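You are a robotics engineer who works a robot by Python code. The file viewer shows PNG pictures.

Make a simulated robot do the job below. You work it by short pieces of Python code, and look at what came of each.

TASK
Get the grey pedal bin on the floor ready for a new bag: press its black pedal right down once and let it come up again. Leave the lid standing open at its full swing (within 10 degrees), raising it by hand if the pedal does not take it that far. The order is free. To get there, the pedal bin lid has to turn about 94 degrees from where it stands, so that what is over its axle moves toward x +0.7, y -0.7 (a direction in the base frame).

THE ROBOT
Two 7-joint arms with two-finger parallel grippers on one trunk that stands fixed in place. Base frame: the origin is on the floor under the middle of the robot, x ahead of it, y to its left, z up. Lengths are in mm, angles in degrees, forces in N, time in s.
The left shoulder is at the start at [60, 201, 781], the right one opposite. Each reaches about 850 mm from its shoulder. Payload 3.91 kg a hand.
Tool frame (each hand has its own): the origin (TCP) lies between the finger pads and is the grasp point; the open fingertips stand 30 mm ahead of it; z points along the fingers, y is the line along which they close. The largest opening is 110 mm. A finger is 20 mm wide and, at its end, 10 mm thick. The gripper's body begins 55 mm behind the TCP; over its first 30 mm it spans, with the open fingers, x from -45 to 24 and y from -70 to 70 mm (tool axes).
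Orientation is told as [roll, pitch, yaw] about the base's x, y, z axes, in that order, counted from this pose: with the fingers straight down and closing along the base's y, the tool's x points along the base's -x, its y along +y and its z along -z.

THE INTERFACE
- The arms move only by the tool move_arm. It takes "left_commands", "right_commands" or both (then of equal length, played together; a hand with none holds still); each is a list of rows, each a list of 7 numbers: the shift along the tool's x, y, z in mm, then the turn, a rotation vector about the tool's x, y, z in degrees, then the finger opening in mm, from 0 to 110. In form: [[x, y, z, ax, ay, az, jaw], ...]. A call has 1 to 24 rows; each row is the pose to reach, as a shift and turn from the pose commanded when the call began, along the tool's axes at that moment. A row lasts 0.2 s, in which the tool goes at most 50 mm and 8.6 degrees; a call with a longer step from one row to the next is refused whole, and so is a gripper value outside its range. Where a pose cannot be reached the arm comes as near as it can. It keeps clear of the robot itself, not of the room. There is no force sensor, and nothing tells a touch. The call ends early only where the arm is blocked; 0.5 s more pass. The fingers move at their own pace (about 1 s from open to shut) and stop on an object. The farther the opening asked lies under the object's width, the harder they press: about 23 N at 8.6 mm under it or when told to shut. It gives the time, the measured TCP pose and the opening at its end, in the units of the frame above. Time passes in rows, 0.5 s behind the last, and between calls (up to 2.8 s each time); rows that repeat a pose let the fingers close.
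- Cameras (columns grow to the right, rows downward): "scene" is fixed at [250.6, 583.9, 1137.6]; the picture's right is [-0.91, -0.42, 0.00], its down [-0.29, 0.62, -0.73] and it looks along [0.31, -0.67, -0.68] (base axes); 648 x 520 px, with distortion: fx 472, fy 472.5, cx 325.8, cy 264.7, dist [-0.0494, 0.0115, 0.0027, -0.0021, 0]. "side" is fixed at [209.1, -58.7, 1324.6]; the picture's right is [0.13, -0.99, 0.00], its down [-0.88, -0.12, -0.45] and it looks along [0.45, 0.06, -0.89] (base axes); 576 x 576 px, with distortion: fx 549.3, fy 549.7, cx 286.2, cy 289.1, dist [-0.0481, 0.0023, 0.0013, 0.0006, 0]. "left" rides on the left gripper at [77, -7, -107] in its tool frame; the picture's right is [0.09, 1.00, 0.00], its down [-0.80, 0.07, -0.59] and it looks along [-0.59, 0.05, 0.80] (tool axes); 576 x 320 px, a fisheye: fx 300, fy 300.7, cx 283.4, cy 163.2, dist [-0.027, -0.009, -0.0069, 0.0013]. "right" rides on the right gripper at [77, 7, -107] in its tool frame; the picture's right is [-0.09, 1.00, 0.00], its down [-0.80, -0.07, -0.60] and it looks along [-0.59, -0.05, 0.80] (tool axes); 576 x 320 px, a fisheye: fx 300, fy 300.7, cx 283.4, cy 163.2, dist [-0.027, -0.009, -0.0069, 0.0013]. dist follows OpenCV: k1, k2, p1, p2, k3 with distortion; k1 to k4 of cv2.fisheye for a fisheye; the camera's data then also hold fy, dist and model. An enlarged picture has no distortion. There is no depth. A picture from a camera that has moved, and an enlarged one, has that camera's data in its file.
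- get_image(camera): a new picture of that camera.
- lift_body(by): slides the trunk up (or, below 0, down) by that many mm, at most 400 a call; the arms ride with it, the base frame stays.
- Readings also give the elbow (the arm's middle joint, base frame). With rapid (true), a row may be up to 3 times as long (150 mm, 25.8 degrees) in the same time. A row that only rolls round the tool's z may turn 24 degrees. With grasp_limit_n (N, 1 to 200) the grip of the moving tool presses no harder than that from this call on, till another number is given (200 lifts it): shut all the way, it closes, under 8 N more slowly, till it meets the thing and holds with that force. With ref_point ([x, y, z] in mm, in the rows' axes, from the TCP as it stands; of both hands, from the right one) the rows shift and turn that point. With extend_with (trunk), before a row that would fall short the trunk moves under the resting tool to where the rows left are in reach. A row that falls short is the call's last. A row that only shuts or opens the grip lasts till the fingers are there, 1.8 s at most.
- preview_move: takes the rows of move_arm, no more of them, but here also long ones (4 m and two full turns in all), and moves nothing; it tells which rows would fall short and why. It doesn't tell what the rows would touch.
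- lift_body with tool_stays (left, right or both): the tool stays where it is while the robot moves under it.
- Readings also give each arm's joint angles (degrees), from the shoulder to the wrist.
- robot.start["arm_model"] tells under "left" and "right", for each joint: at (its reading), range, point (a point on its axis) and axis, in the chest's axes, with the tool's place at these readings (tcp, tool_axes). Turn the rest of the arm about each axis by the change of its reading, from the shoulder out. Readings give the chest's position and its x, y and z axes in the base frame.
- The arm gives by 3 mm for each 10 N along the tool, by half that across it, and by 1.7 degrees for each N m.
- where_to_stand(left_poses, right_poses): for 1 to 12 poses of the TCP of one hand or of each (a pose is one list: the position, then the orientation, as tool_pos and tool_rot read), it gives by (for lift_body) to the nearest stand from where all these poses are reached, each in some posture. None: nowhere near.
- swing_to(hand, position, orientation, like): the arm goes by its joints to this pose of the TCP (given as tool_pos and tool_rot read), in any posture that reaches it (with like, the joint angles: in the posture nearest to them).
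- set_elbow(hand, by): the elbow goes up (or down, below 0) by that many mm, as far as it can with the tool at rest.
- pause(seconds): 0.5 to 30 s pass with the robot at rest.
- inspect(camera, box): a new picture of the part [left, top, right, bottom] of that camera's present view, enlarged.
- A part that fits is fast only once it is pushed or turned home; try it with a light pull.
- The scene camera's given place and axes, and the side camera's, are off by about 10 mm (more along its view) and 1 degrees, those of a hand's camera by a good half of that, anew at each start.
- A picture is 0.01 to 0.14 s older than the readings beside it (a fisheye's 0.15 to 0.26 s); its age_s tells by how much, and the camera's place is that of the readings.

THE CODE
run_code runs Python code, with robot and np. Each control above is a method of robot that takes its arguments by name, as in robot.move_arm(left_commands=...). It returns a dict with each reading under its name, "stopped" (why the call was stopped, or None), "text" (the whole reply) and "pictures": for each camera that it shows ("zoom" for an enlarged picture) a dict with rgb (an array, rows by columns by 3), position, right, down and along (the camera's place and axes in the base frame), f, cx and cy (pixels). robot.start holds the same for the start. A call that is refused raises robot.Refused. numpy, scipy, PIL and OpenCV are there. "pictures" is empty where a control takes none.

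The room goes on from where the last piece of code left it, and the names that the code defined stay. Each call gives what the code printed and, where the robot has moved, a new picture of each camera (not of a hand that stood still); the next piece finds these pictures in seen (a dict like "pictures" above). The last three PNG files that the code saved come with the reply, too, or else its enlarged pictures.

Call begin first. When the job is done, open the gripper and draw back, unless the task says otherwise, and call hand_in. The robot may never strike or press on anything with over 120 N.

Request:
begin()

```text
The code runs in /workdir/runs/start0.
time: 0.0
left_tool_pos: [409.1, 249.2, 849.4]
left_tool_rot: [0.0, 0.0, 0.1]
left_grip_width: 110.1
left_joint angles: [-5.8, 7.6, 2.7, 93.7, -20.4, 82.3, 11.9]
left_elbow: [106.3, 310.9, 1095.5]
right_tool_pos: [485.6, -174.0, 751.2]
right_tool_rot: [0.0, 0.1, 0.0]
right_grip_width: 110.0
right_joint angles: [1.0, 28.6, 17.5, 90.0, -29.4, 70.7, 26.8]
right_elbow: [220.2, -304.0, 1059.5]
trunk travel left (down, up): [-225.0, 365.0]
chest position: [0.2, 0.2, 780.0]
chest axes: [[1.0, -0.0002, -0.0017], [0.0002, 1.0, -0.0001], [0.0017, 0.0001, 1.0]]
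at 0 s; pictures: scene, right, left, side
```

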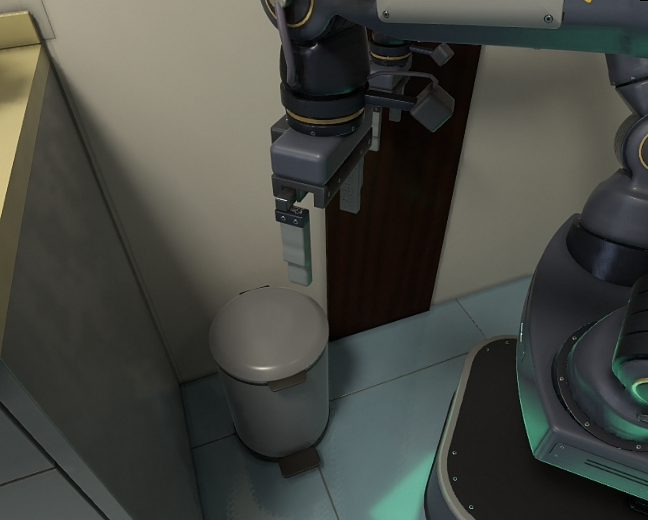

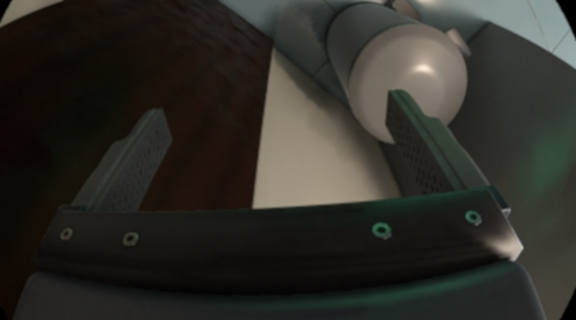

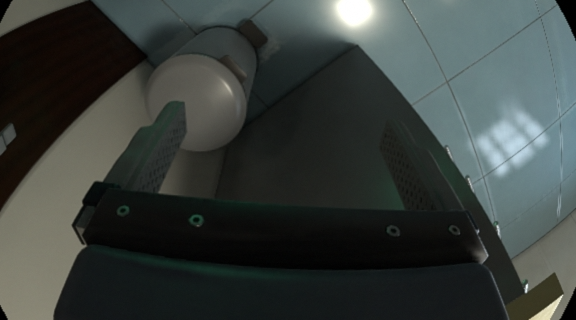

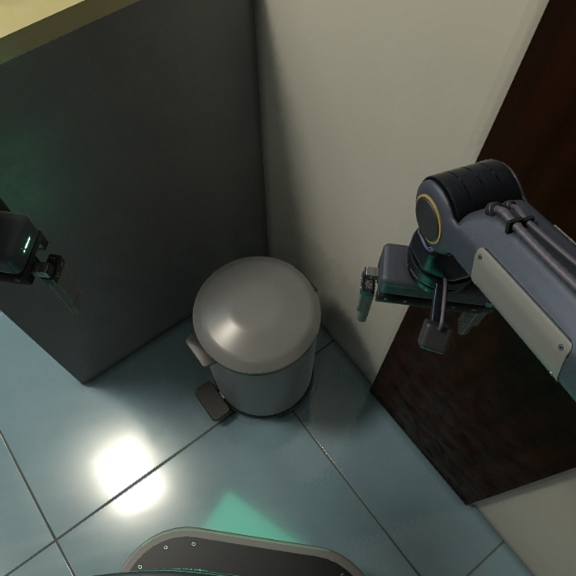

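```python
import json
print(robot.start.keys())
print(robot.start['arm_model'])
for k,p in robot.start['pictures'].items():
    print(k,{a:b for a,b in p.items() if a!='rgb'})
r1=robot.inspect(camera='side',box=[165,240,355,430])
r2=robot.inspect(camera='scene',box=[170,275,390,495])
from PIL import Image
Image.fromarray(r1['pictures']['zoom']['rgb']).save('a.png')
Image.fromarray(r2['pictures']['zoom']['rgb']).save('b.png')
for r in (r1,r2):
    print({a:b for a,b in r['pictures']['zoom'].items() if a!='rgb'}, r['pictures']['zoom']['rgb'].shape)
```

```text
dict_keys(['stopped', 'text', 'time', 'left_tool_pos', 'left_tool_rot', 'left_grip_width', 'left_joint angles', 'left_elbow', 'right_tool_pos', 'right_tool_rot', 'right_grip_width', 'right_joint angles', 'right_elbow', 'trunk travel left (down, up)', 'chest position', 'chest axes', 'pictures', 'arm_model'])
{'left': {'at': [-5.78, 7.62, 2.7, 93.67, -20.38, 82.25, 11.94], 'range': [[-129.0, 129.0], [-84.0, 118.0], [-147.0, 147.0], [2.0, 152.0], [-164.0, 164.0], [-115.0, 115.0], [-172.0, 172.0]], 'point': [[58.9, 146.1, -150.8], [58.7, 201.3, 0.4], [71.9, 234.5, 95.3], [102.7, 311.9, 316.7], [199.6, 291.5, 303.5], [405.4, 248.3, 275.4], [405.6, 248.3, 205.4]], 'axis': [[-0.0016, 0.3428, 0.9394], [0.1014, 0.9346, -0.3409], [-0.1304, -0.3272, -0.9359], [0.1478, 0.927, -0.3447], [-0.9701, 0.2038, 0.1323], [0.2057, 0.9786, 0.0006], [-0.0026, -0.0001, 1.0]], 'slides': [False, False, False, False, False, False, False], 'tcp': [405.9, 248.3, 70.4], 'tool_axes': [[-1.0, -0.0012, -0.0026], [-0.0012, 1.0, 0.0001], [0.0026, 0.0001, -1.0]]}, 'right': {'at': [0.97, 28.6, 17.52, 89.96, -29.45, 70.7, 26.83], 'range': [[-129.0, 129.0], [-84.0, 118.0], [-147.0, 147.0], [2.0, 152.0], [-164.0, 164.0], [-115.0, 115.0], [-172.0, 172.0]],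 'point': [[58.9, -146.3, -150.9], [58.7, -201.5, 0.3], [107.0, -232.8, 83.7], [220.0, -305.9, 278.4], [304.1, -263.4, 245.6], [483.0, -173.0, 175.9], [483.2, -173.0, 105.9]], 'axis': [[0.0016, 0.343, -0.9393], [0.0163, 0.9392, 0.343], [0.4772, -0.3088, 0.8228], [-0.249, 0.8504, 0.4635], [0.8431, 0.4258, -0.3284], [-0.4512, 0.8924, -0.001], [0.0024, 0.0001, -1.0]], 'slides': [False, False, False, False, False, False, False], 'tcp': [483.5, -173.0, -29.1], 'tool_axes': [[-1.0, 0.0003, -0.0024], [0.0003, 1.0, 0.0001], [0.0024, 0.0001, -1.0]]}}
scene {'position': array([ 250.6,  583.9, 1137.6]), 'right': array([-0.9074, -0.4203,  0.    ]), 'down': array([-0.2859,  0.6171, -0.7331]), 'along': array([ 0.3082, -0.6652, -0.6801]), 'f': 472.0, 'cx': 325.8, 'cy': 264.7, 'fy': 472.5, 'dist': array([-0.0494,  0.0115,  0.0027, -0.0021,  0.    ]), 'model': 'radial', 'age_s': 0.076}
right {'position': array([ 408.8, -166.4,  857.2]), 'right': array([ 8.92e-02,  9.96e-01, -3.00e-04]), 'down': array([ 0.8019, -0.0717,  0.5931]), 'along': array([ 0.5908, -0.0532, -0.8051]), 'f': 300.0, 'cx': 283.4, 'cy': 163.2, 'fy': 300.7, 'dist': array([-0.027 , -0.009 , -0.0069,  0.0013]), 'model': 'fisheye', 'age_s': 0.211}
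left {'position': array([332.4, 240.5, 958.5]), 'right': array([-0.0894,  0.996 ,  0.0012]), 'down': array([0.8021, 0.0713, 0.5929]), 'along': array([ 0.5905,  0.054 , -0.8053]), 'f': 300.0, 'cx': 283.4, 'cy': 163.2, 'fy': 300.7, 'dist': array([-0.027 , -0.009 , -0.0069,  0.0013]), 'model': 'fisheye', 'age_s': 0.257}
side {'position': array([ 209.1,  -58.7, 1324.6]), 'right': array([ 0.1329, -0.9911,  0.    ]), 'down': array([-0.8848, -0.1186, -0.4507]), 'along': array([ 0.4467,  0.0599, -0.8927]), 'f': 549.3, 'cx': 286.2, 'cy': 289.1, 'fy': 549.7, 'dist': array([-0.0481,  0.0023,  0.0013,  0.0006,  0.    ]), 'model': 'radial', 'age_s': 0.108}
{'position': array([ 209.1,  -58.7, 1324.6]), 'right': array([ 0.1329, -0.9911,  0.    ]), 'down': array([-0.8848, -0.1186, -0.4507]), 'along': array([ 0.4467,  0.0599, -0.8927]), 'f': 1657.8, 'cx': 367.8, 'cy': 148.9, 'age_s': 0.108} (576, 576, 3)
{'position': array([ 250.6,  583.9, 1137.6]), 'right': array([-0.9074, -0.4203,  0.    ]), 'down': array([-0.2859,  0.6171, -0.7331]), 'along': array([ 0.3082, -0.6652, -0.6801]), 'f': 1103.6, 'cx': 431.6, 'cy': -23.8, 'age_s': 0.076} (520, 648, 3)
at 0 s; pictures: a.png, b.png
```

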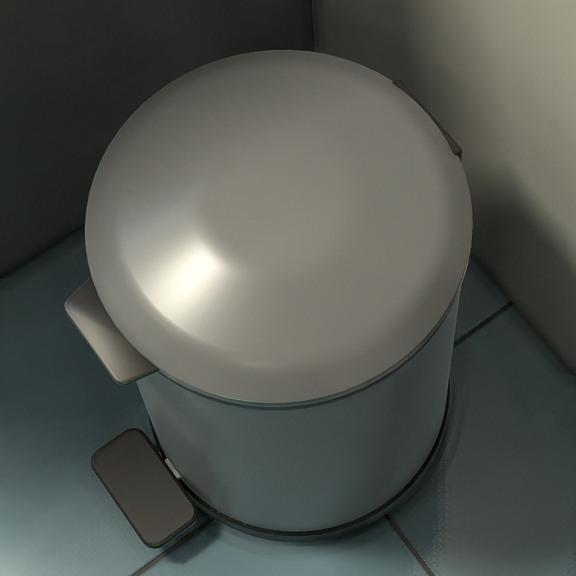

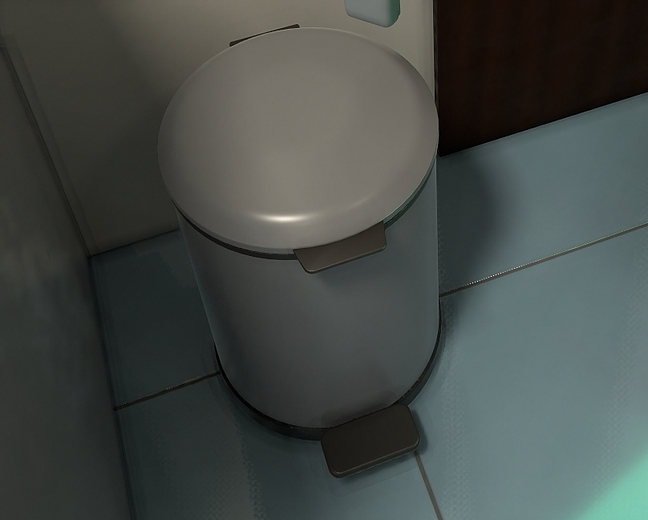

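```python
import cv2
np.set_printoptions(precision=1,suppress=True)
def ray(p,u,v):
    if 'dist' in p and p.get('dist') is not None:
        K=np.array([[p['f'],0,p['cx']],[0,p.get('fy',p['f']),p['cy']],[0,0,1]])
        pt=np.array([[[u,v]]],float)
        if p['model']=='fisheye': x,y=cv2.fisheye.undistortPoints(pt,K,np.array(p['dist'],float))[0,0]
        else: x,y=cv2.undistortPoints(pt,K,np.array(p['dist'],float))[0,0]
    else:
        x=(u-p['cx'])/p['f'];y=(v-p['cy'])/p['f']
    d=np.array(p['right'])*x+np.array(p['down'])*y+np.array(p['along'])
    return np.array(p['position'],float),d/np.linalg.norm(d)
def tri(*rs):
    A=np.zeros((3,3));b=np.zeros(3)
    for o,d in rs:
        M=np.eye(3)-np.outer(d,d);A+=M;b+=M@o
    x=np.linalg.solve(A,b)
    return x,[round(float(np.linalg.norm(np.cross(x-o,d))),1) for o,d in rs]
def onz(r,z):
    o,d=r;return o+d*(z-o[2])/d[2]
def proj(p,X):
    X=np.atleast_2d(np.array(X,float))-np.array(p['position'])
    c=np.stack([X@np.array(p['right']),X@np.array(p['down']),X@np.array(p['along'])],1)
    K=np.array([[p['f'],0,p['cx']],[0,p.get('fy',p['f']),p['cy']],[0,0,1]])
    if p.get('dist') is None: return c[:,:2]/c[:,2:]*p['f']+[p['cx'],p['cy']]
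    if p['model']=='fisheye': return cv2.fisheye.projectPoints(c[None],np.zeros(3),np.zeros(3),K,np.array(p['dist'],float))[0][0]
    return cv2.projectPoints(c,np.zeros(3),np.zeros(3),K,np.array(p['dist'],float))[0][:,0]
A=r1['pictures']['zoom'];B=r2['pictures']['zoom']
pts={'ped in far':((135,426),(319,432)),'ped out far':((88,459),(335,480)),'ped out near':((151,550),(422,446)),'ped in near':((199,517),(404,402)),
'tab out far':((64,304),(306,273)),'tab out near':((119,384),(386,247)),'tab in far':((90,279),(294,250)),'tab in near':((158,371),(385,222)),
'hinge far':((399,80),(230,42)),'hinge near':((461,152),(298,25))}
for k,(a,b) in pts.items():
    print(k,*tri(ray(A,*a),ray(B,*b)))
S=robot.start['pictures']
print('corner',onz(ray(B,90,257),0))
print('door bottom', onz(ray(S['scene'],329,341),0),onz(ray(S['side'],371,389),0))
print('door bottom2', onz(ray(S['scene'],430,310),0),onz(ray(S['side'],468,505),0))
print('cab corner', onz(ray(S['side'],84,384),0), onz(ray(S['side'],190,316),0))
print('cab', onz(ray(S['scene'],203,519),0))
print('tile', tri(ray(S['scene'],192,448),ray(S['scene'],192,448.1)) if 0 else '')
print('base', onz(ray(S['side'],190,528),100),onz(ray(S['side'],190,528),200),onz(ray(S['side'],190,528),300))
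```

```text
ped in far [570.5 176.8  50.8] [7.0, 7.0]
ped out far [537.7 209.5  44.8] [10.0, 10.0]
ped out near [473.2 145.8  50.6] [9.4, 9.4]
ped in near [505.9 113.6  52.2] [6.4, 6.4]
tab out far [555.5 179.9 354.2] [5.7, 5.7]
tab out near [506.2 134.2 360.4] [6.3, 6.3]
tab in far [573.7 166.6 356.8] [5.3, 5.3]
tab in near [517.9 112.4 359.7] [6.1, 6.1]
hinge far [742.5  -8.  361.6] [1.8, 1.8]
hinge near [693.5 -54.6 363.4] [2.1, 2.1]
corner [928.4  87.6   0. ]
door bottom [ 615.1 -225.9    0. ] [ 625.2 -214.9    0. ]
door bottom2 [ 371.3 -475.8    0. ] [ 382.1 -452.8    0. ]
cab corner [541.4 496.7  -0. ] [759.4 271.4   0. ]
cab [662.9 352.9  -0. ]
tile 
base [248.6 147.2 100. ] [245.3 130.4 200. ] [242.1 113.5 300. ]
at 0 s; pictures: none, as the robot has not moved
```

```python
from scipy.spatial.transform import Rotation as Rot, Slerp
R0=np.diag([-1.,1,-1])
def rpy2R(r): return Rot.from_euler('xyz',r,degrees=True).as_matrix()@R0
def R2rpy(R): return Rot.from_matrix(R@R0).as_euler('xyz',degrees=True)
F=np.array([-1,1,0])/2**.5; T=np.array([1,1,0])/2**.5; Z=np.array([0,0,1.])
def ftz(p): p=np.array(p); return np.array([p@F,p@T,p[2]])
def W(f,t,z): return f*F+t*T+z*Z
def lean(a):
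    a=np.radians(a); z=-np.cos(a)*Z-np.sin(a)*F; y=T; x=np.cross(y,z); return np.stack([x,y,z],1)
last=robot.start
def pose(h): return np.array(last[h+'_tool_pos'],float),rpy2R(last[h+'_tool_rot'])
cmd={h:pose(h) for h in('left','right')}
jaw={'left':110,'right':110}
def show(r):
    print('t',r['time'],'stopped',r['stopped'])
    for h in('left','right'):
        if h+'_tool_pos' in r: print(h,r[h+'_tool_pos'],'ftz',ftz(r[h+'_tool_pos']),r[h+'_tool_rot'],r[h+'_grip_width'],'elbow',r[h+'_elbow'],r[h+'_joint angles'])
def mkrows(h,wps,step=30,ang=6):
    p0,Ra=cmd[h]; rows=[];poses=[]; pp,RR=p0,Ra
    for (p,R,j) in wps:
        p=np.array(p,float)
        da=np.degrees(Rot.from_matrix(RR.T@R).magnitude())
        n=max(1,int(np.ceil(max(np.linalg.norm(p-pp)/step,da/ang))))
        sl=Slerp([0,1],Rot.from_matrix([RR,R]))
        for i in range(1,n+1):
            poses.append((pp+(p-pp)*i/n,sl(i/n).as_matrix(),j))
        pp,RR=p,R
    return poses
def rel(h,poses):
    p0,Ra=cmd[h]
    return [[float(v) for v in list(Ra.T@(q-p0))+list(np.degrees(Rot.from_matrix(Ra.T@Q).as_rotvec()))+[j]] for q,Q,j in poses]
def go(h,wps,step=30,ang=6,verbose=True,**kw):
    global last
    poses=mkrows(h,wps,step,ang)
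    for i in range(0,len(poses),24):
        ch=poses[i:i+24]
        r=robot.move_arm(**{h+'_commands':rel(h,ch)},**kw)
        last=r; cmd[h]=(ch[-1][0],ch[-1][1]); jaw[h]=ch[-1][2]
        if r['stopped']:
            print('STOPPED',r['text']); cmd[h]=pose(h); break
    if verbose: show(r)
    return r
def sync(r):
    global last
    last=r
    for h in cmd: cmd[h]=pose(h)
for k,(a,b) in pts.items():
    print(k,ftz(tri(ray(A,*a),ray(B,*b))[0]))
print(R2rpy(lean(20)))
P=[list(W(-240,483,z))+list(R2rpy(lean(20))) for z in (40,80,200)]
print(robot.where_to_stand(left_poses=[[float(v) for v in p] for p in P])['text'])
```

```text
ped in far [-278.3  528.4   50.8]
ped out far [-232.1  528.4   44.8]
ped out near [-231.5  437.7   50.6]
ped in near [-277.4  438.    52.2]
tab out far [-265.6  520.   354.2]
tab out near [-263.   452.8  360.4]
tab in far [-287.8  523.5  356.8]
tab in near [-286.7  445.7  359.7]
hinge far [-530.7  519.4  361.6]
hinge near [-529.   451.8  363.4]
[ -0. -20. -45.]
by: -200.0
at 0 s; pictures: scene, side
```

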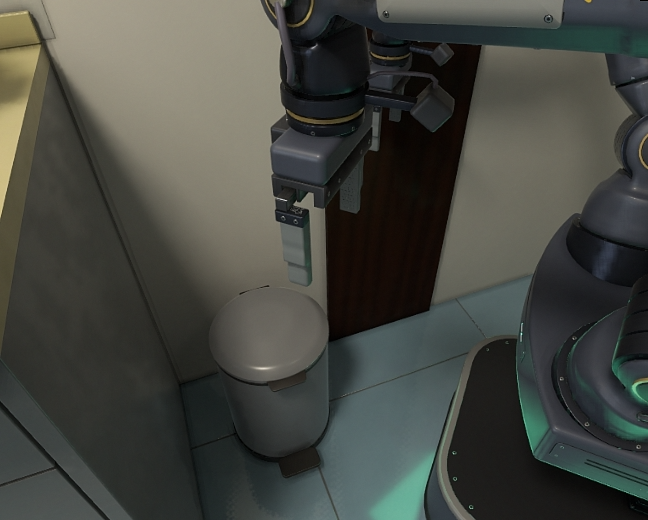

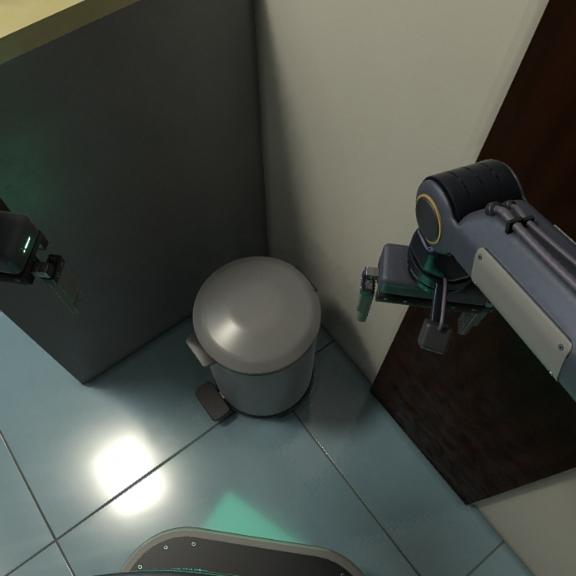

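```python
r=robot.lift_body(by=-215); show(r); sync(r)
wp=[(W(-130,483,520),lean(15),110)]
pv=robot.preview_move(left_commands=rel('left',mkrows('left',wp)));print(pv['text'])
```

```text
t 3.2 stopped None
left [408.6, 248.7, 635.4] ftz [-113.1  464.8  635.4] [0.0, 0.1, 0.1] 110.1 elbow [104.2, 309.2, 883.5] [-5.7, 7.7, 2.8, 93.7, -20.4, 82.1, 11.9]
right [485.8, -172.8, 535.4] ftz [-465.7  221.3  535.4] [0.0, 0.1, 0.0] 110.0 elbow [222.8, -304.6, 844.1] [1.2, 28.7, 17.7, 89.9, -29.5, 70.8, 26.9]
every row is in reach
at 3 s; pictures: scene, right, left, side
```

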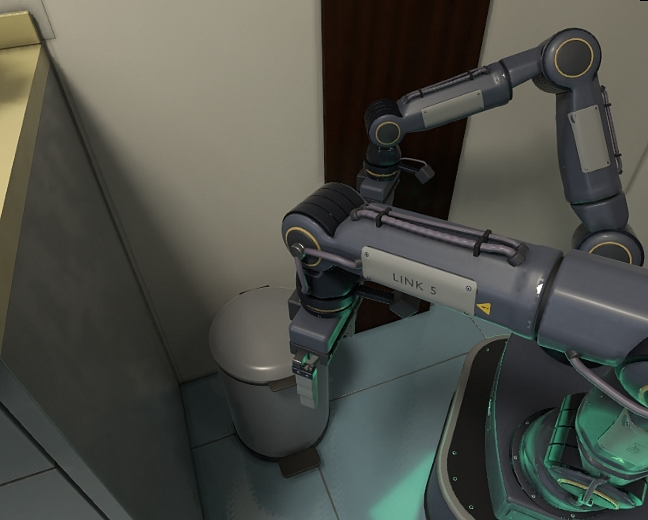

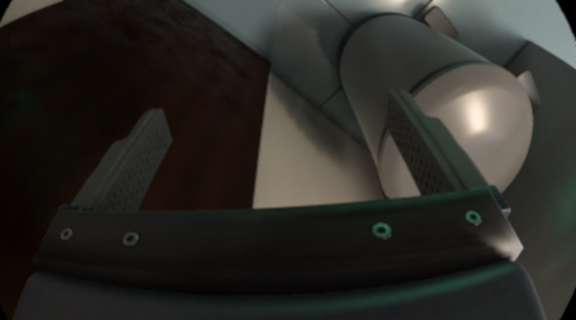

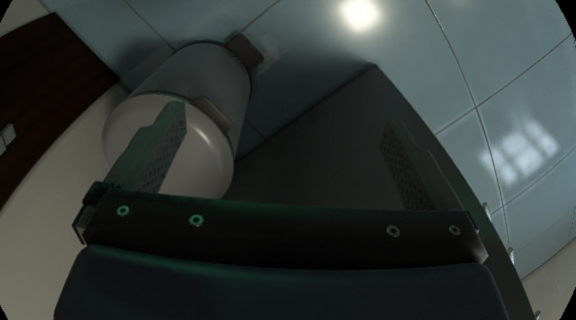

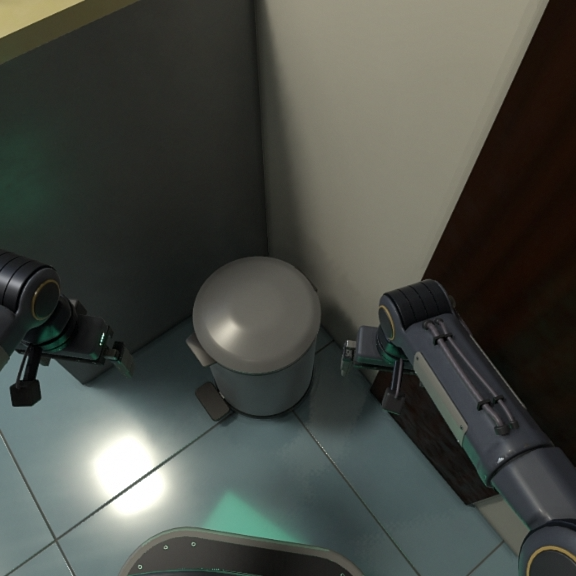

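```python
r=go('left',[(W(-170,483,440),lean(5),110)])
robot.pause(seconds=0.5)
V1=robot.get_image(camera='left')['pictures']['left']
def up(p,name,s=2,box=None):
    im=Image.fromarray(p['rgb'])
    if box: im=im.crop(box)
    im.resize((im.width*s,im.height*s),Image.BICUBIC).save(name)
z1=robot.inspect(camera='left',box=[170,0,400,230])['pictures']['zoom']
up(z1,'a.png',2); print({a:b for a,b in z1.items() if a!='rgb'},z1['rgb'].shape)
```

```text
t 5.8 stopped None
left [460.9, 223.6, 438.9] ftz [-167.8  484.   438.9] [0.0, -5.2, -44.9] 110.1 elbow [218.0, 315.6, 841.7] [4.5, 28.1, 4.8, 105.3, -26.5, 45.8, -27.4]
right [485.8, -172.9, 534.9] ftz [-465.8  221.3  534.9] [0.0, 0.1, 0.0] 110.0 elbow [222.8, -304.6, 844.1] [1.2, 28.7, 17.7, 90.0, -29.6, 70.7, 26.9]
{'position': array([394.6, 277.7, 540.3]), 'right': array([ 0.6,  0.8, -0. ]), 'down': array([ 0.6, -0.5,  0.7]), 'along': array([ 0.5, -0.4, -0.7]), 'f': 624.3, 'cx': 283.3, 'cy': 417.2, 'age_s': 0.237} (576, 576, 3)
at 6 s; pictures: scene, left, side, a.png
```

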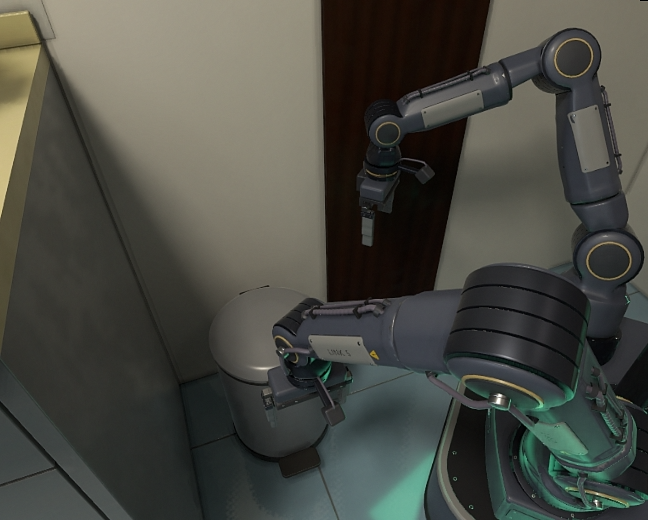

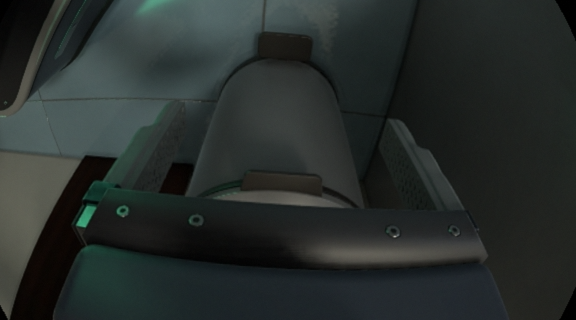

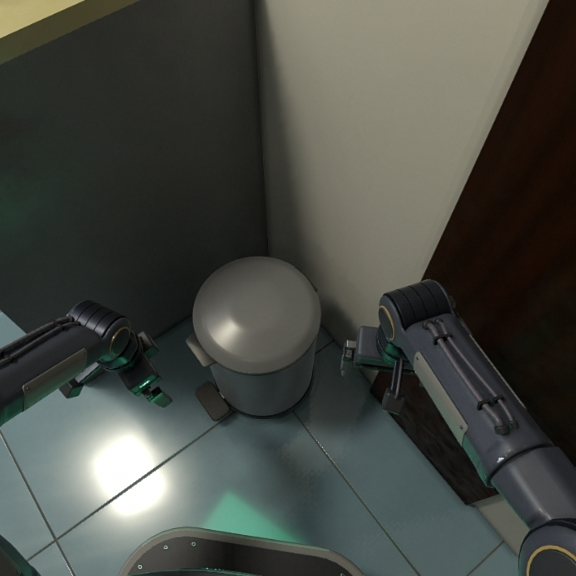

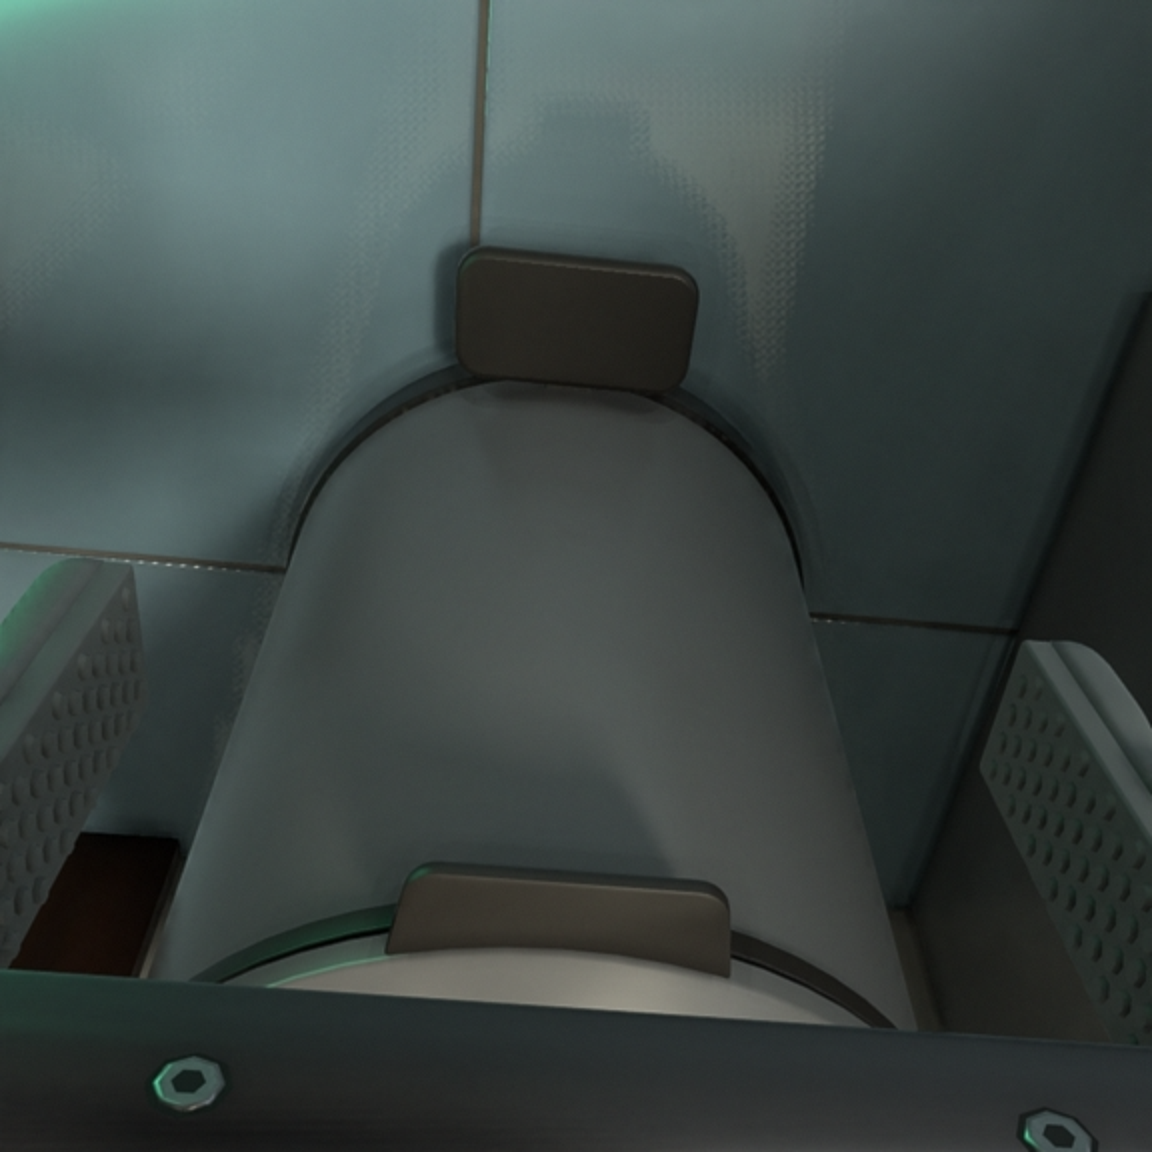

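```python
r=go('left',[(W(-130,483,400),lean(15),110),(W(-150,483,320),lean(35),110)])
robot.pause(seconds=0.5)
z2=robot.inspect(camera='left',box=[170,0,400,230])['pictures']['zoom']
up(z2,'a.png',2)
```

```text
t 7.9 stopped None
left [447.0, 237.4, 321.5] ftz [-148.2  483.9  321.5] [-0.1, -35.0, -45.1] 110.1 elbow [223.7, 442.6, 742.2] [45.6, 43.4, 26.0, 118.3, -20.2, 2.8, -58.4]
right [485.8, -172.5, 535.1] ftz [-465.5  221.5  535.1] [0.0, 0.1, 0.0] 110.0 elbow [222.8, -304.6, 844.1] [1.2, 28.7, 17.7, 90.0, -29.5, 70.7, 26.9]
at 8 s; pictures: scene, left, side, a.png
```

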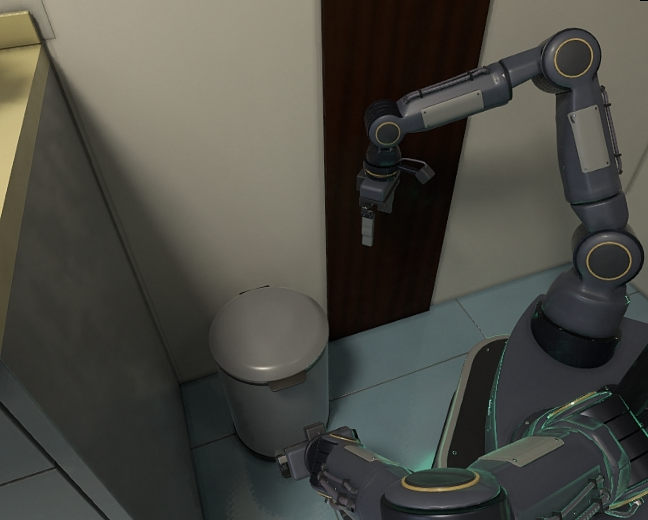

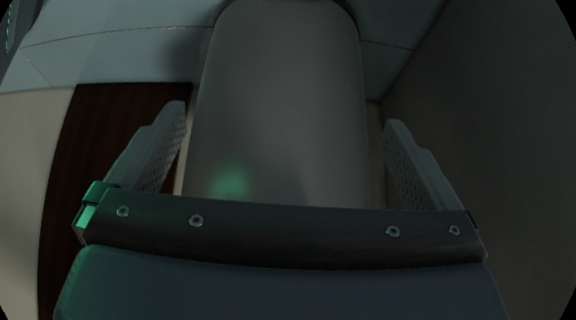

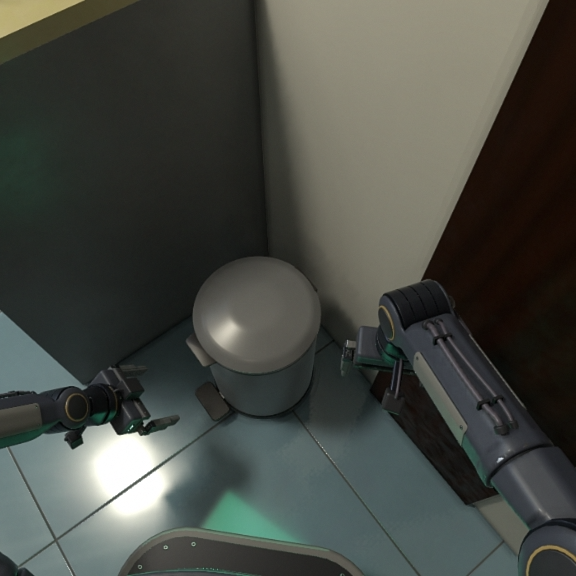

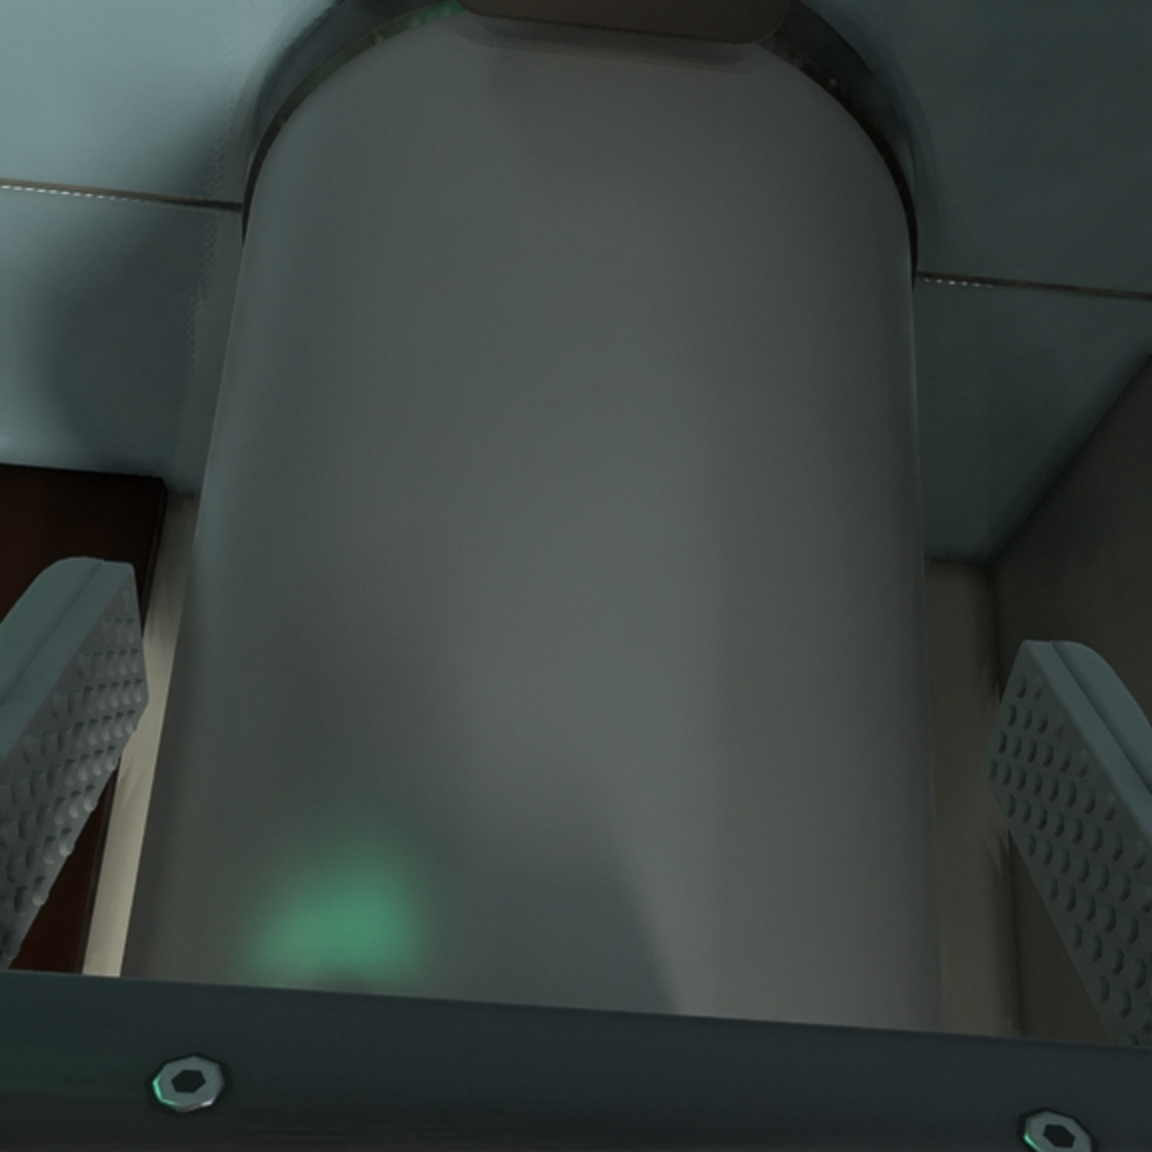

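```python
wp=[(W(-150,483,140),lean(20),110)]
pv=robot.preview_move(left_commands=rel('left',mkrows('left',wp+[(W(-240,483,70),lean(20),110),(W(-240,483,30),lean(20),110)])));print(pv['text'])
r=go('left',wp)
robot.pause(seconds=0.5)
z3=robot.inspect(camera='left',box=[170,0,400,230])['pictures']['zoom']
up(z3,'a.png',2)
```

```text
every row is in reach
t 10.2 stopped None
left [448.3, 234.3, 141.9] ftz [-151.3  482.7  141.9] [0.2, -20.1, -45.1] 110.1 elbow [349.1, 364.1, 632.4] [24.3, 69.8, -0.8, 100.1, -17.1, -5.5, -54.8]
right [485.8, -172.8, 534.9] ftz [-465.7  221.3  534.9] [0.0, 0.1, 0.0] 110.0 elbow [222.8, -304.6, 844.1] [1.2, 28.7, 17.7, 90.0, -29.6, 70.7, 26.9]
at 11 s; pictures: scene, left, side, a.png
```

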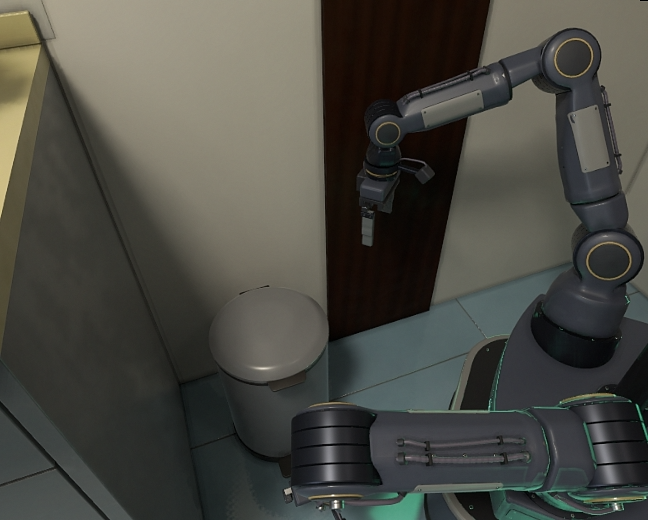

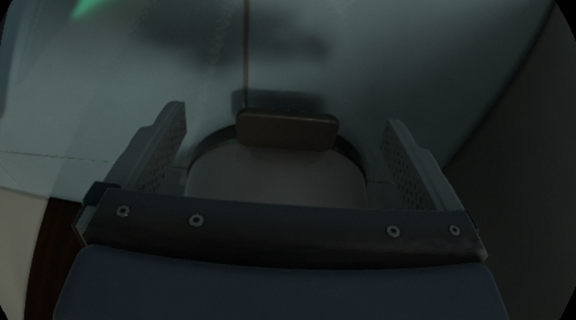

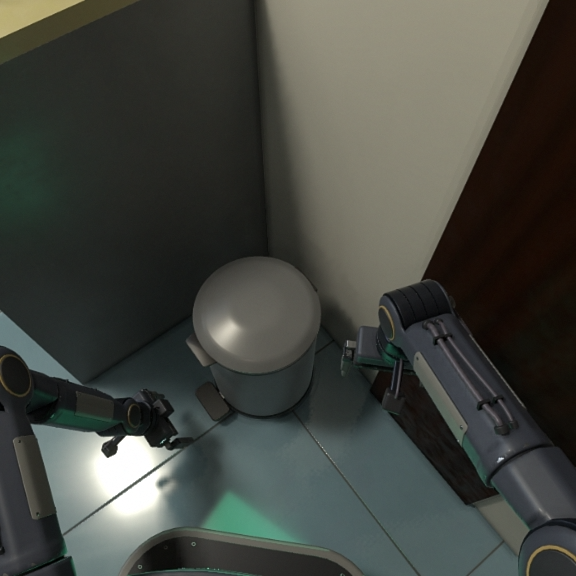

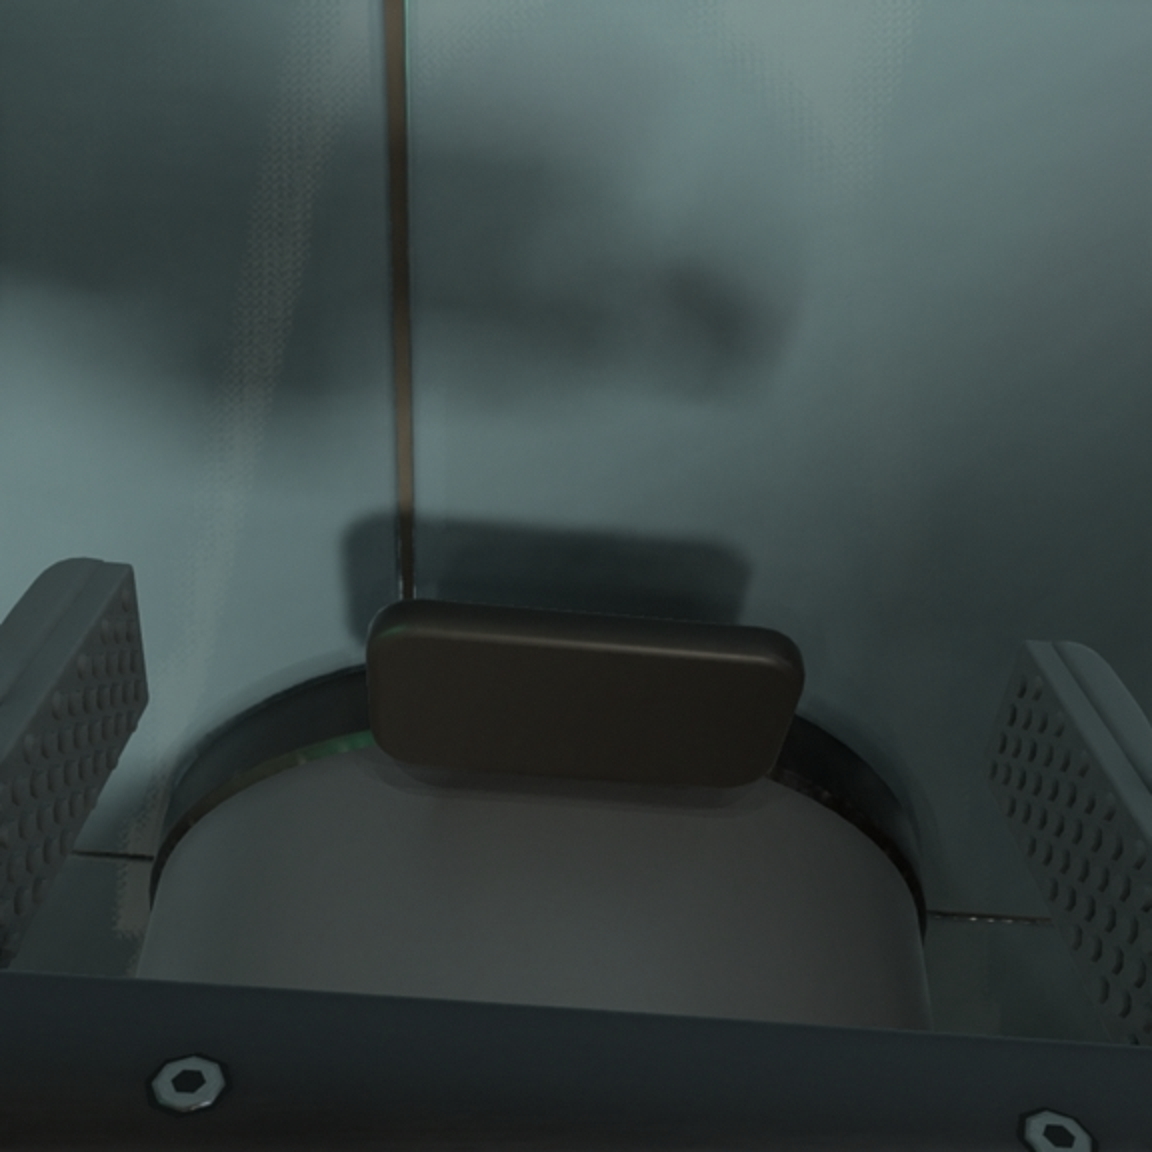

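```python
p,R=pose('left')
for x in (10,-10):
  for y in (-55,55): print(x,y,proj(z3,p+R@np.array([x,y,30]))*2)
h=lambda z,u,v: ray(z,u/2,v/2)
for k,a,b,c,d in [('out near',(459,254),(366,624),(151,550),(422,446)),('out far',(701,275),(808,660),(88,459),(335,480)),('in near',(455,376),(373,760),(199,517),(404,402)),('in far',(682,397),(768,791),(135,426),(319,432))]:
    X,e=tri(h(z1,*a),h(z3,*b));print(k,ftz(X),e)
    X,e=tri(h(z1,*a),h(z3,*b),ray(A,*c),ray(B,*d));print('   all',ftz(X),e)
    for zz in (45,55,65): print('      ',ftz(onz(h(z3,*b),zz)),ftz(onz(h(z1,*a),zz)))
# floor line check
print('line',ftz(onz(h(z1,140,558),0)),ftz(onz(h(z1,900,623),0)),ftz(onz(h(z2,120,194),0)),ftz(onz(h(z2,1000,284),0)),ftz(onz(h(z3,120,856),0)),ftz(onz(h(z3,1000,918),0)))
print('line2',ftz(onz(h(z1,481,100),0)),ftz(onz(h(z3,400,300),0)))
print('side', ftz(onz(ray(A,490,316),0)),ftz(onz(ray(A,160,555),0)),ftz(onz(ray(A,410,545),0)))
print('scene', ftz(onz(ray(B,430,485),0)),ftz(onz(ray(B,550,259),0)),ftz(onz(ray(B,170,389),0)))
for a,c,d in [((409,868),(119,384),(386,247)),((732,886),(64,304),(306,273)),((386,953),(158,371),(385,222)),((729,975),(90,279),(294,250))]:
    X,e=tri(h(z1,*a),ray(A,*c),ray(B,*d));print('tab',ftz(X),e, ftz(onz(h(z1,*a),360)))
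```

```text
10 -55 [[113.  563.7]]
10 55 [[1031.8  638.7]]
-10 -55 [[132.9 710.9]]
-10 55 [[984.7 775.3]]
out near [-235.5  445.2   40.2] [0.3, 0.3]
   all [-233.6  441.9   42.5] [3.9, 3.4, 6.8, 13.0]
       [-230.2  445.7   45. ] [-234.   445.7   45. ]
       [-219.3  447.4   55. ] [-231.   446.3   55. ]
       [-208.4  449.1   65. ] [-227.9  446.9   65. ]
out far [-234.9  537.1   41. ] [0.9, 0.9]
   all [-232.3  532.4   44.3] [5.1, 2.7, 7.6, 13.0]
       [-230.7  534.8   45. ] [-233.4  537.4   45. ]
       [-219.8  531.3   55. ] [-230.4  536.2   55. ]
       [-208.9  527.8   65. ] [-227.3  534.9   65. ]
in near [-282.5  444.6   39.7] [0.6, 0.6]
   all [-280.   441.8   42.9] [3.8, 2.9, 4.2, 9.9]
       [-275.3  445.    45. ] [-280.4  445.5   45. ]
       [-261.7  446.8   55. ] [-276.4  446.1   55. ]
       [-248.2  448.5   65. ] [-272.5  446.7   65. ]
in far [-282.6  538.    40.5] [0.2, 0.2]
   all [-279.5  533.2   44.9] [4.1, 4.2, 4.8, 10.5]
       [-276.4  536.6   45. ] [-280.8  537.2   45. ]
       [-262.8  533.    55. ] [-276.8  536.    55. ]
       [-249.2  529.4   65. ] [-272.8  534.7   65. ]
line [-401.1  293.3    0. ] [-403.8  669.     0. ] [-404.   318.6    0. ] [-407.   655.8    0. ] [-398.7  352.     0. ] [-401.   646.8    0. ]
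line2 [-191.5  449.7    0. ] [-188.4  449.1    0. ]
side [-581.2  448.     0. ] [-243.7  450.3    0. ] [-406.9  335.7    0. ]
scene [-205.   430.2    0. ] [-403.6  205.9    0. ] [-397.4  658.9    0. ]
tab [-263.9  454.9  353.5] [3.8, 6.4, 7.4] [-253.8  458.2  360. ]
tab [-265.6  522.4  349.9] [4.0, 5.6, 6.9] [-252.8  522.7  360. ]
tab [-288.   448.4  353.8] [4.4, 5.2, 8.1] [-278.9  453.5  360. ]
tab [-287.9  525.6  353.9] [3.4, 4.9, 6.3] [-279.1  526.7  360. ]
at 11 s; pictures: none, as the robot has not moved
```

```python
r=go('left',[(W(-150,483,140),lean(20),0)],verbose=False)
r=go('left',[(W(-225,490,125),lean(20),0),(W(-250,490,88),lean(20),0)],step=15)
robot.pause(seconds=0.5)
z4=robot.inspect(camera='left',box=[170,0,400,230])['pictures']['zoom']
up(z4,'a.png',1)
A2=robot.inspect(camera='side',box=[140,240,350,450])['pictures']['zoom']
up(A2,'b.png',2)
```

```text
t 14.2 stopped None
left [525.9, 167.0, 88.7] ftz [-253.8  490.    88.7] [-0.2, -19.8, -45.1] 0.0 elbow [387.1, 292.6, 573.6] [14.1, 84.0, -1.4, 78.4, -12.3, 2.8, -49.3]
right [485.9, -172.9, 534.9] ftz [-465.8  221.3  534.9] [0.0, 0.1, 0.0] 110.0 elbow [222.8, -304.6, 844.1] [1.2, 28.6, 17.7, 90.0, -29.6, 70.7, 26.9]
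at 15 s; pictures: scene, left, side, a.png, b.png
```

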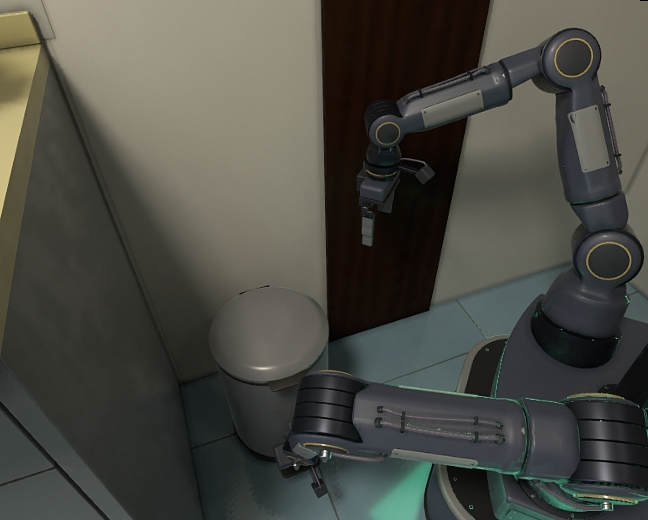

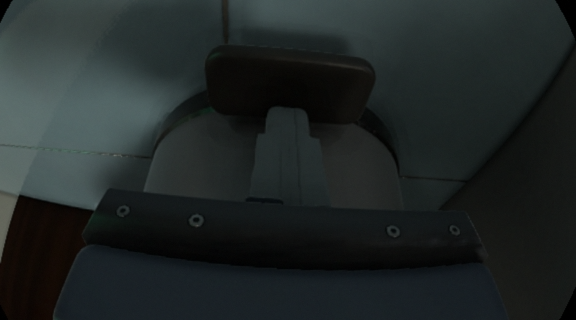

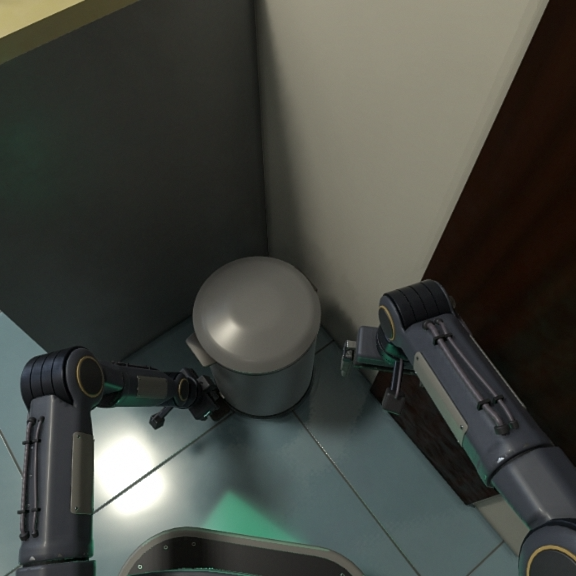

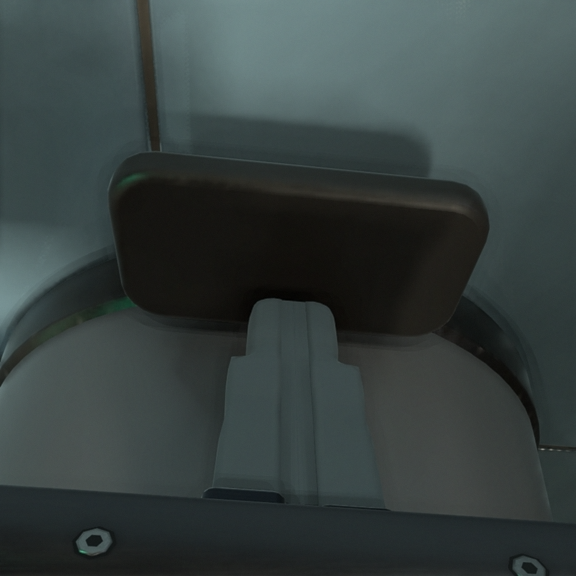

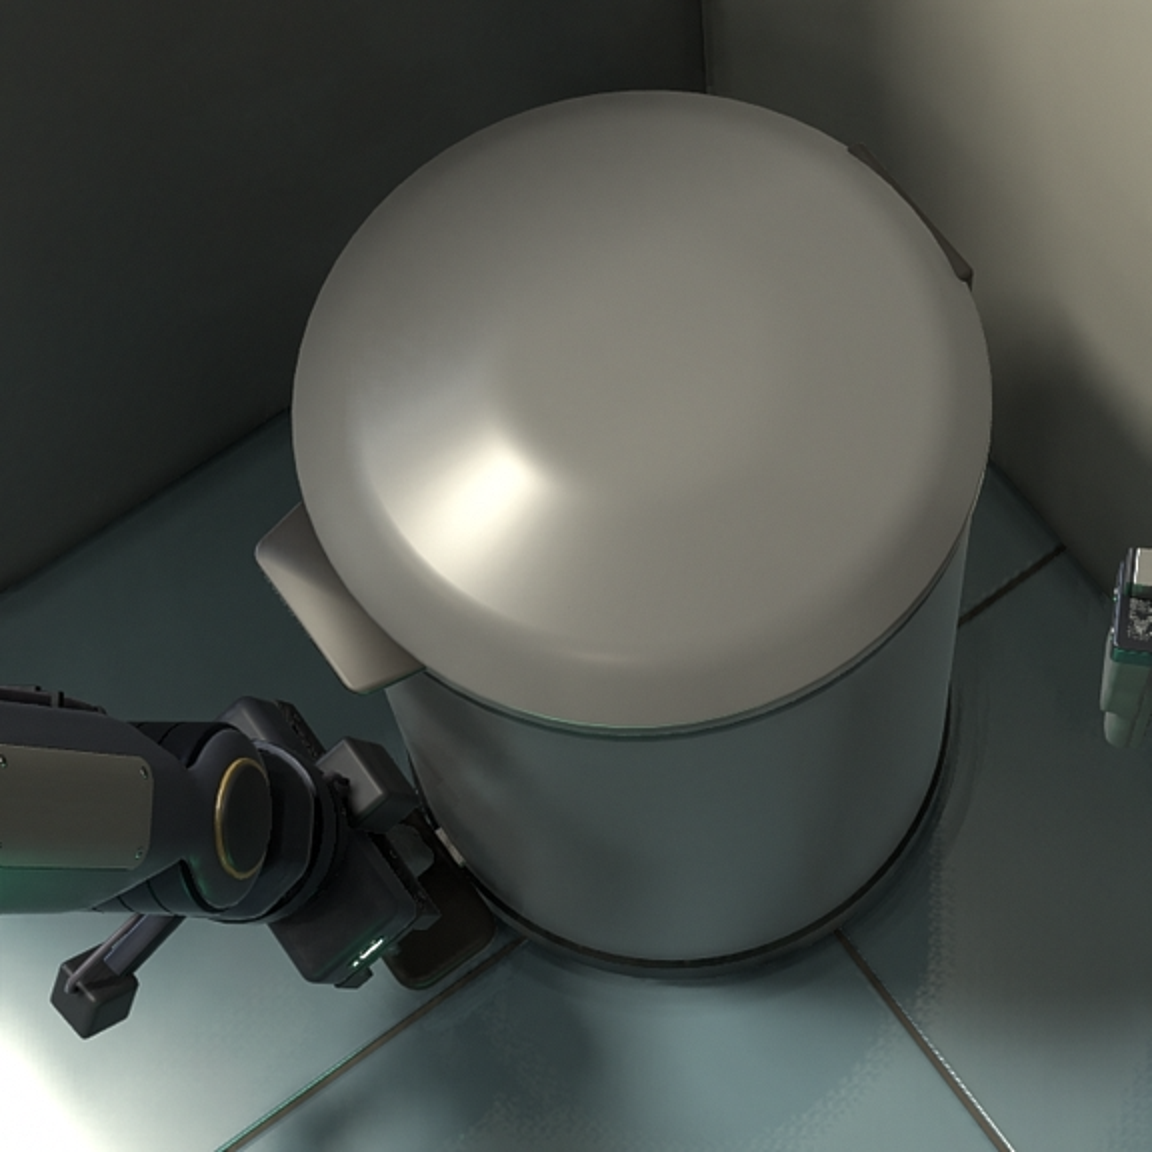

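```python
r=robot.pause(seconds=0.5); show(r); sync(r)
r=go('left',[(W(-248,490,78),lean(20),0),(W(-248,490,64),lean(20),0)],step=3)
r=robot.pause(seconds=0.5); show(r); last=r
z5=robot.inspect(camera='left',box=[170,0,400,230])['pictures']['zoom']
up(z5,'a.png',1)
```

```text
t 15.2 stopped None
left [525.5, 167.3, 88.9] ftz [-253.3  489.9   88.9] [-0.2, -19.9, -45.1] 0.0 elbow [386.1, 291.9, 573.4] [14.2, 83.9, -1.4, 78.5, -12.3, 2.7, -49.3]
right [485.1, -173.5, 535.4] ftz [-465.7  220.3  535.4] [0.0, 0.1, 0.0] 110.0 elbow [222.8, -304.6, 844.1] [1.2, 28.6, 17.7, 90.0, -29.6, 70.7, 26.9]
t 17.7 stopped None
left [519.9, 174.3, 67.8] ftz [-244.4  490.9   67.8] [0.5, -20.1, -45.1] 0.0 elbow [384.1, 295.0, 550.1] [16.3, 86.9, -1.0, 76.3, -13.5, 1.4, -50.3]
right [485.0, -173.8, 535.1] ftz [-465.8  220.1  535.1] [0.0, 0.1, 0.0] 110.0 elbow [222.4, -304.8, 842.5] [1.2, 28.8, 17.7, 89.9, -29.6, 70.7, 26.9]
t 18.2 stopped None
left [519.9, 174.3, 67.7] ftz [-244.4  490.9   67.7] [0.5, -20.2, -45.1] 0.0 elbow [384.3, 296.3, 549.7] [16.3, 86.9, -1.0, 76.3, -13.5, 1.4, -50.4]
right [485.0, -173.7, 535.5] ftz [-465.8  220.1  535.5] [0.0, 0.1, 0.0] 110.0 elbow [223.4, -306.9, 845.7] [1.2, 28.7, 17.7, 89.9, -29.6, 70.7, 26.9]
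at 18 s; pictures: scene, left, side, a.png
```

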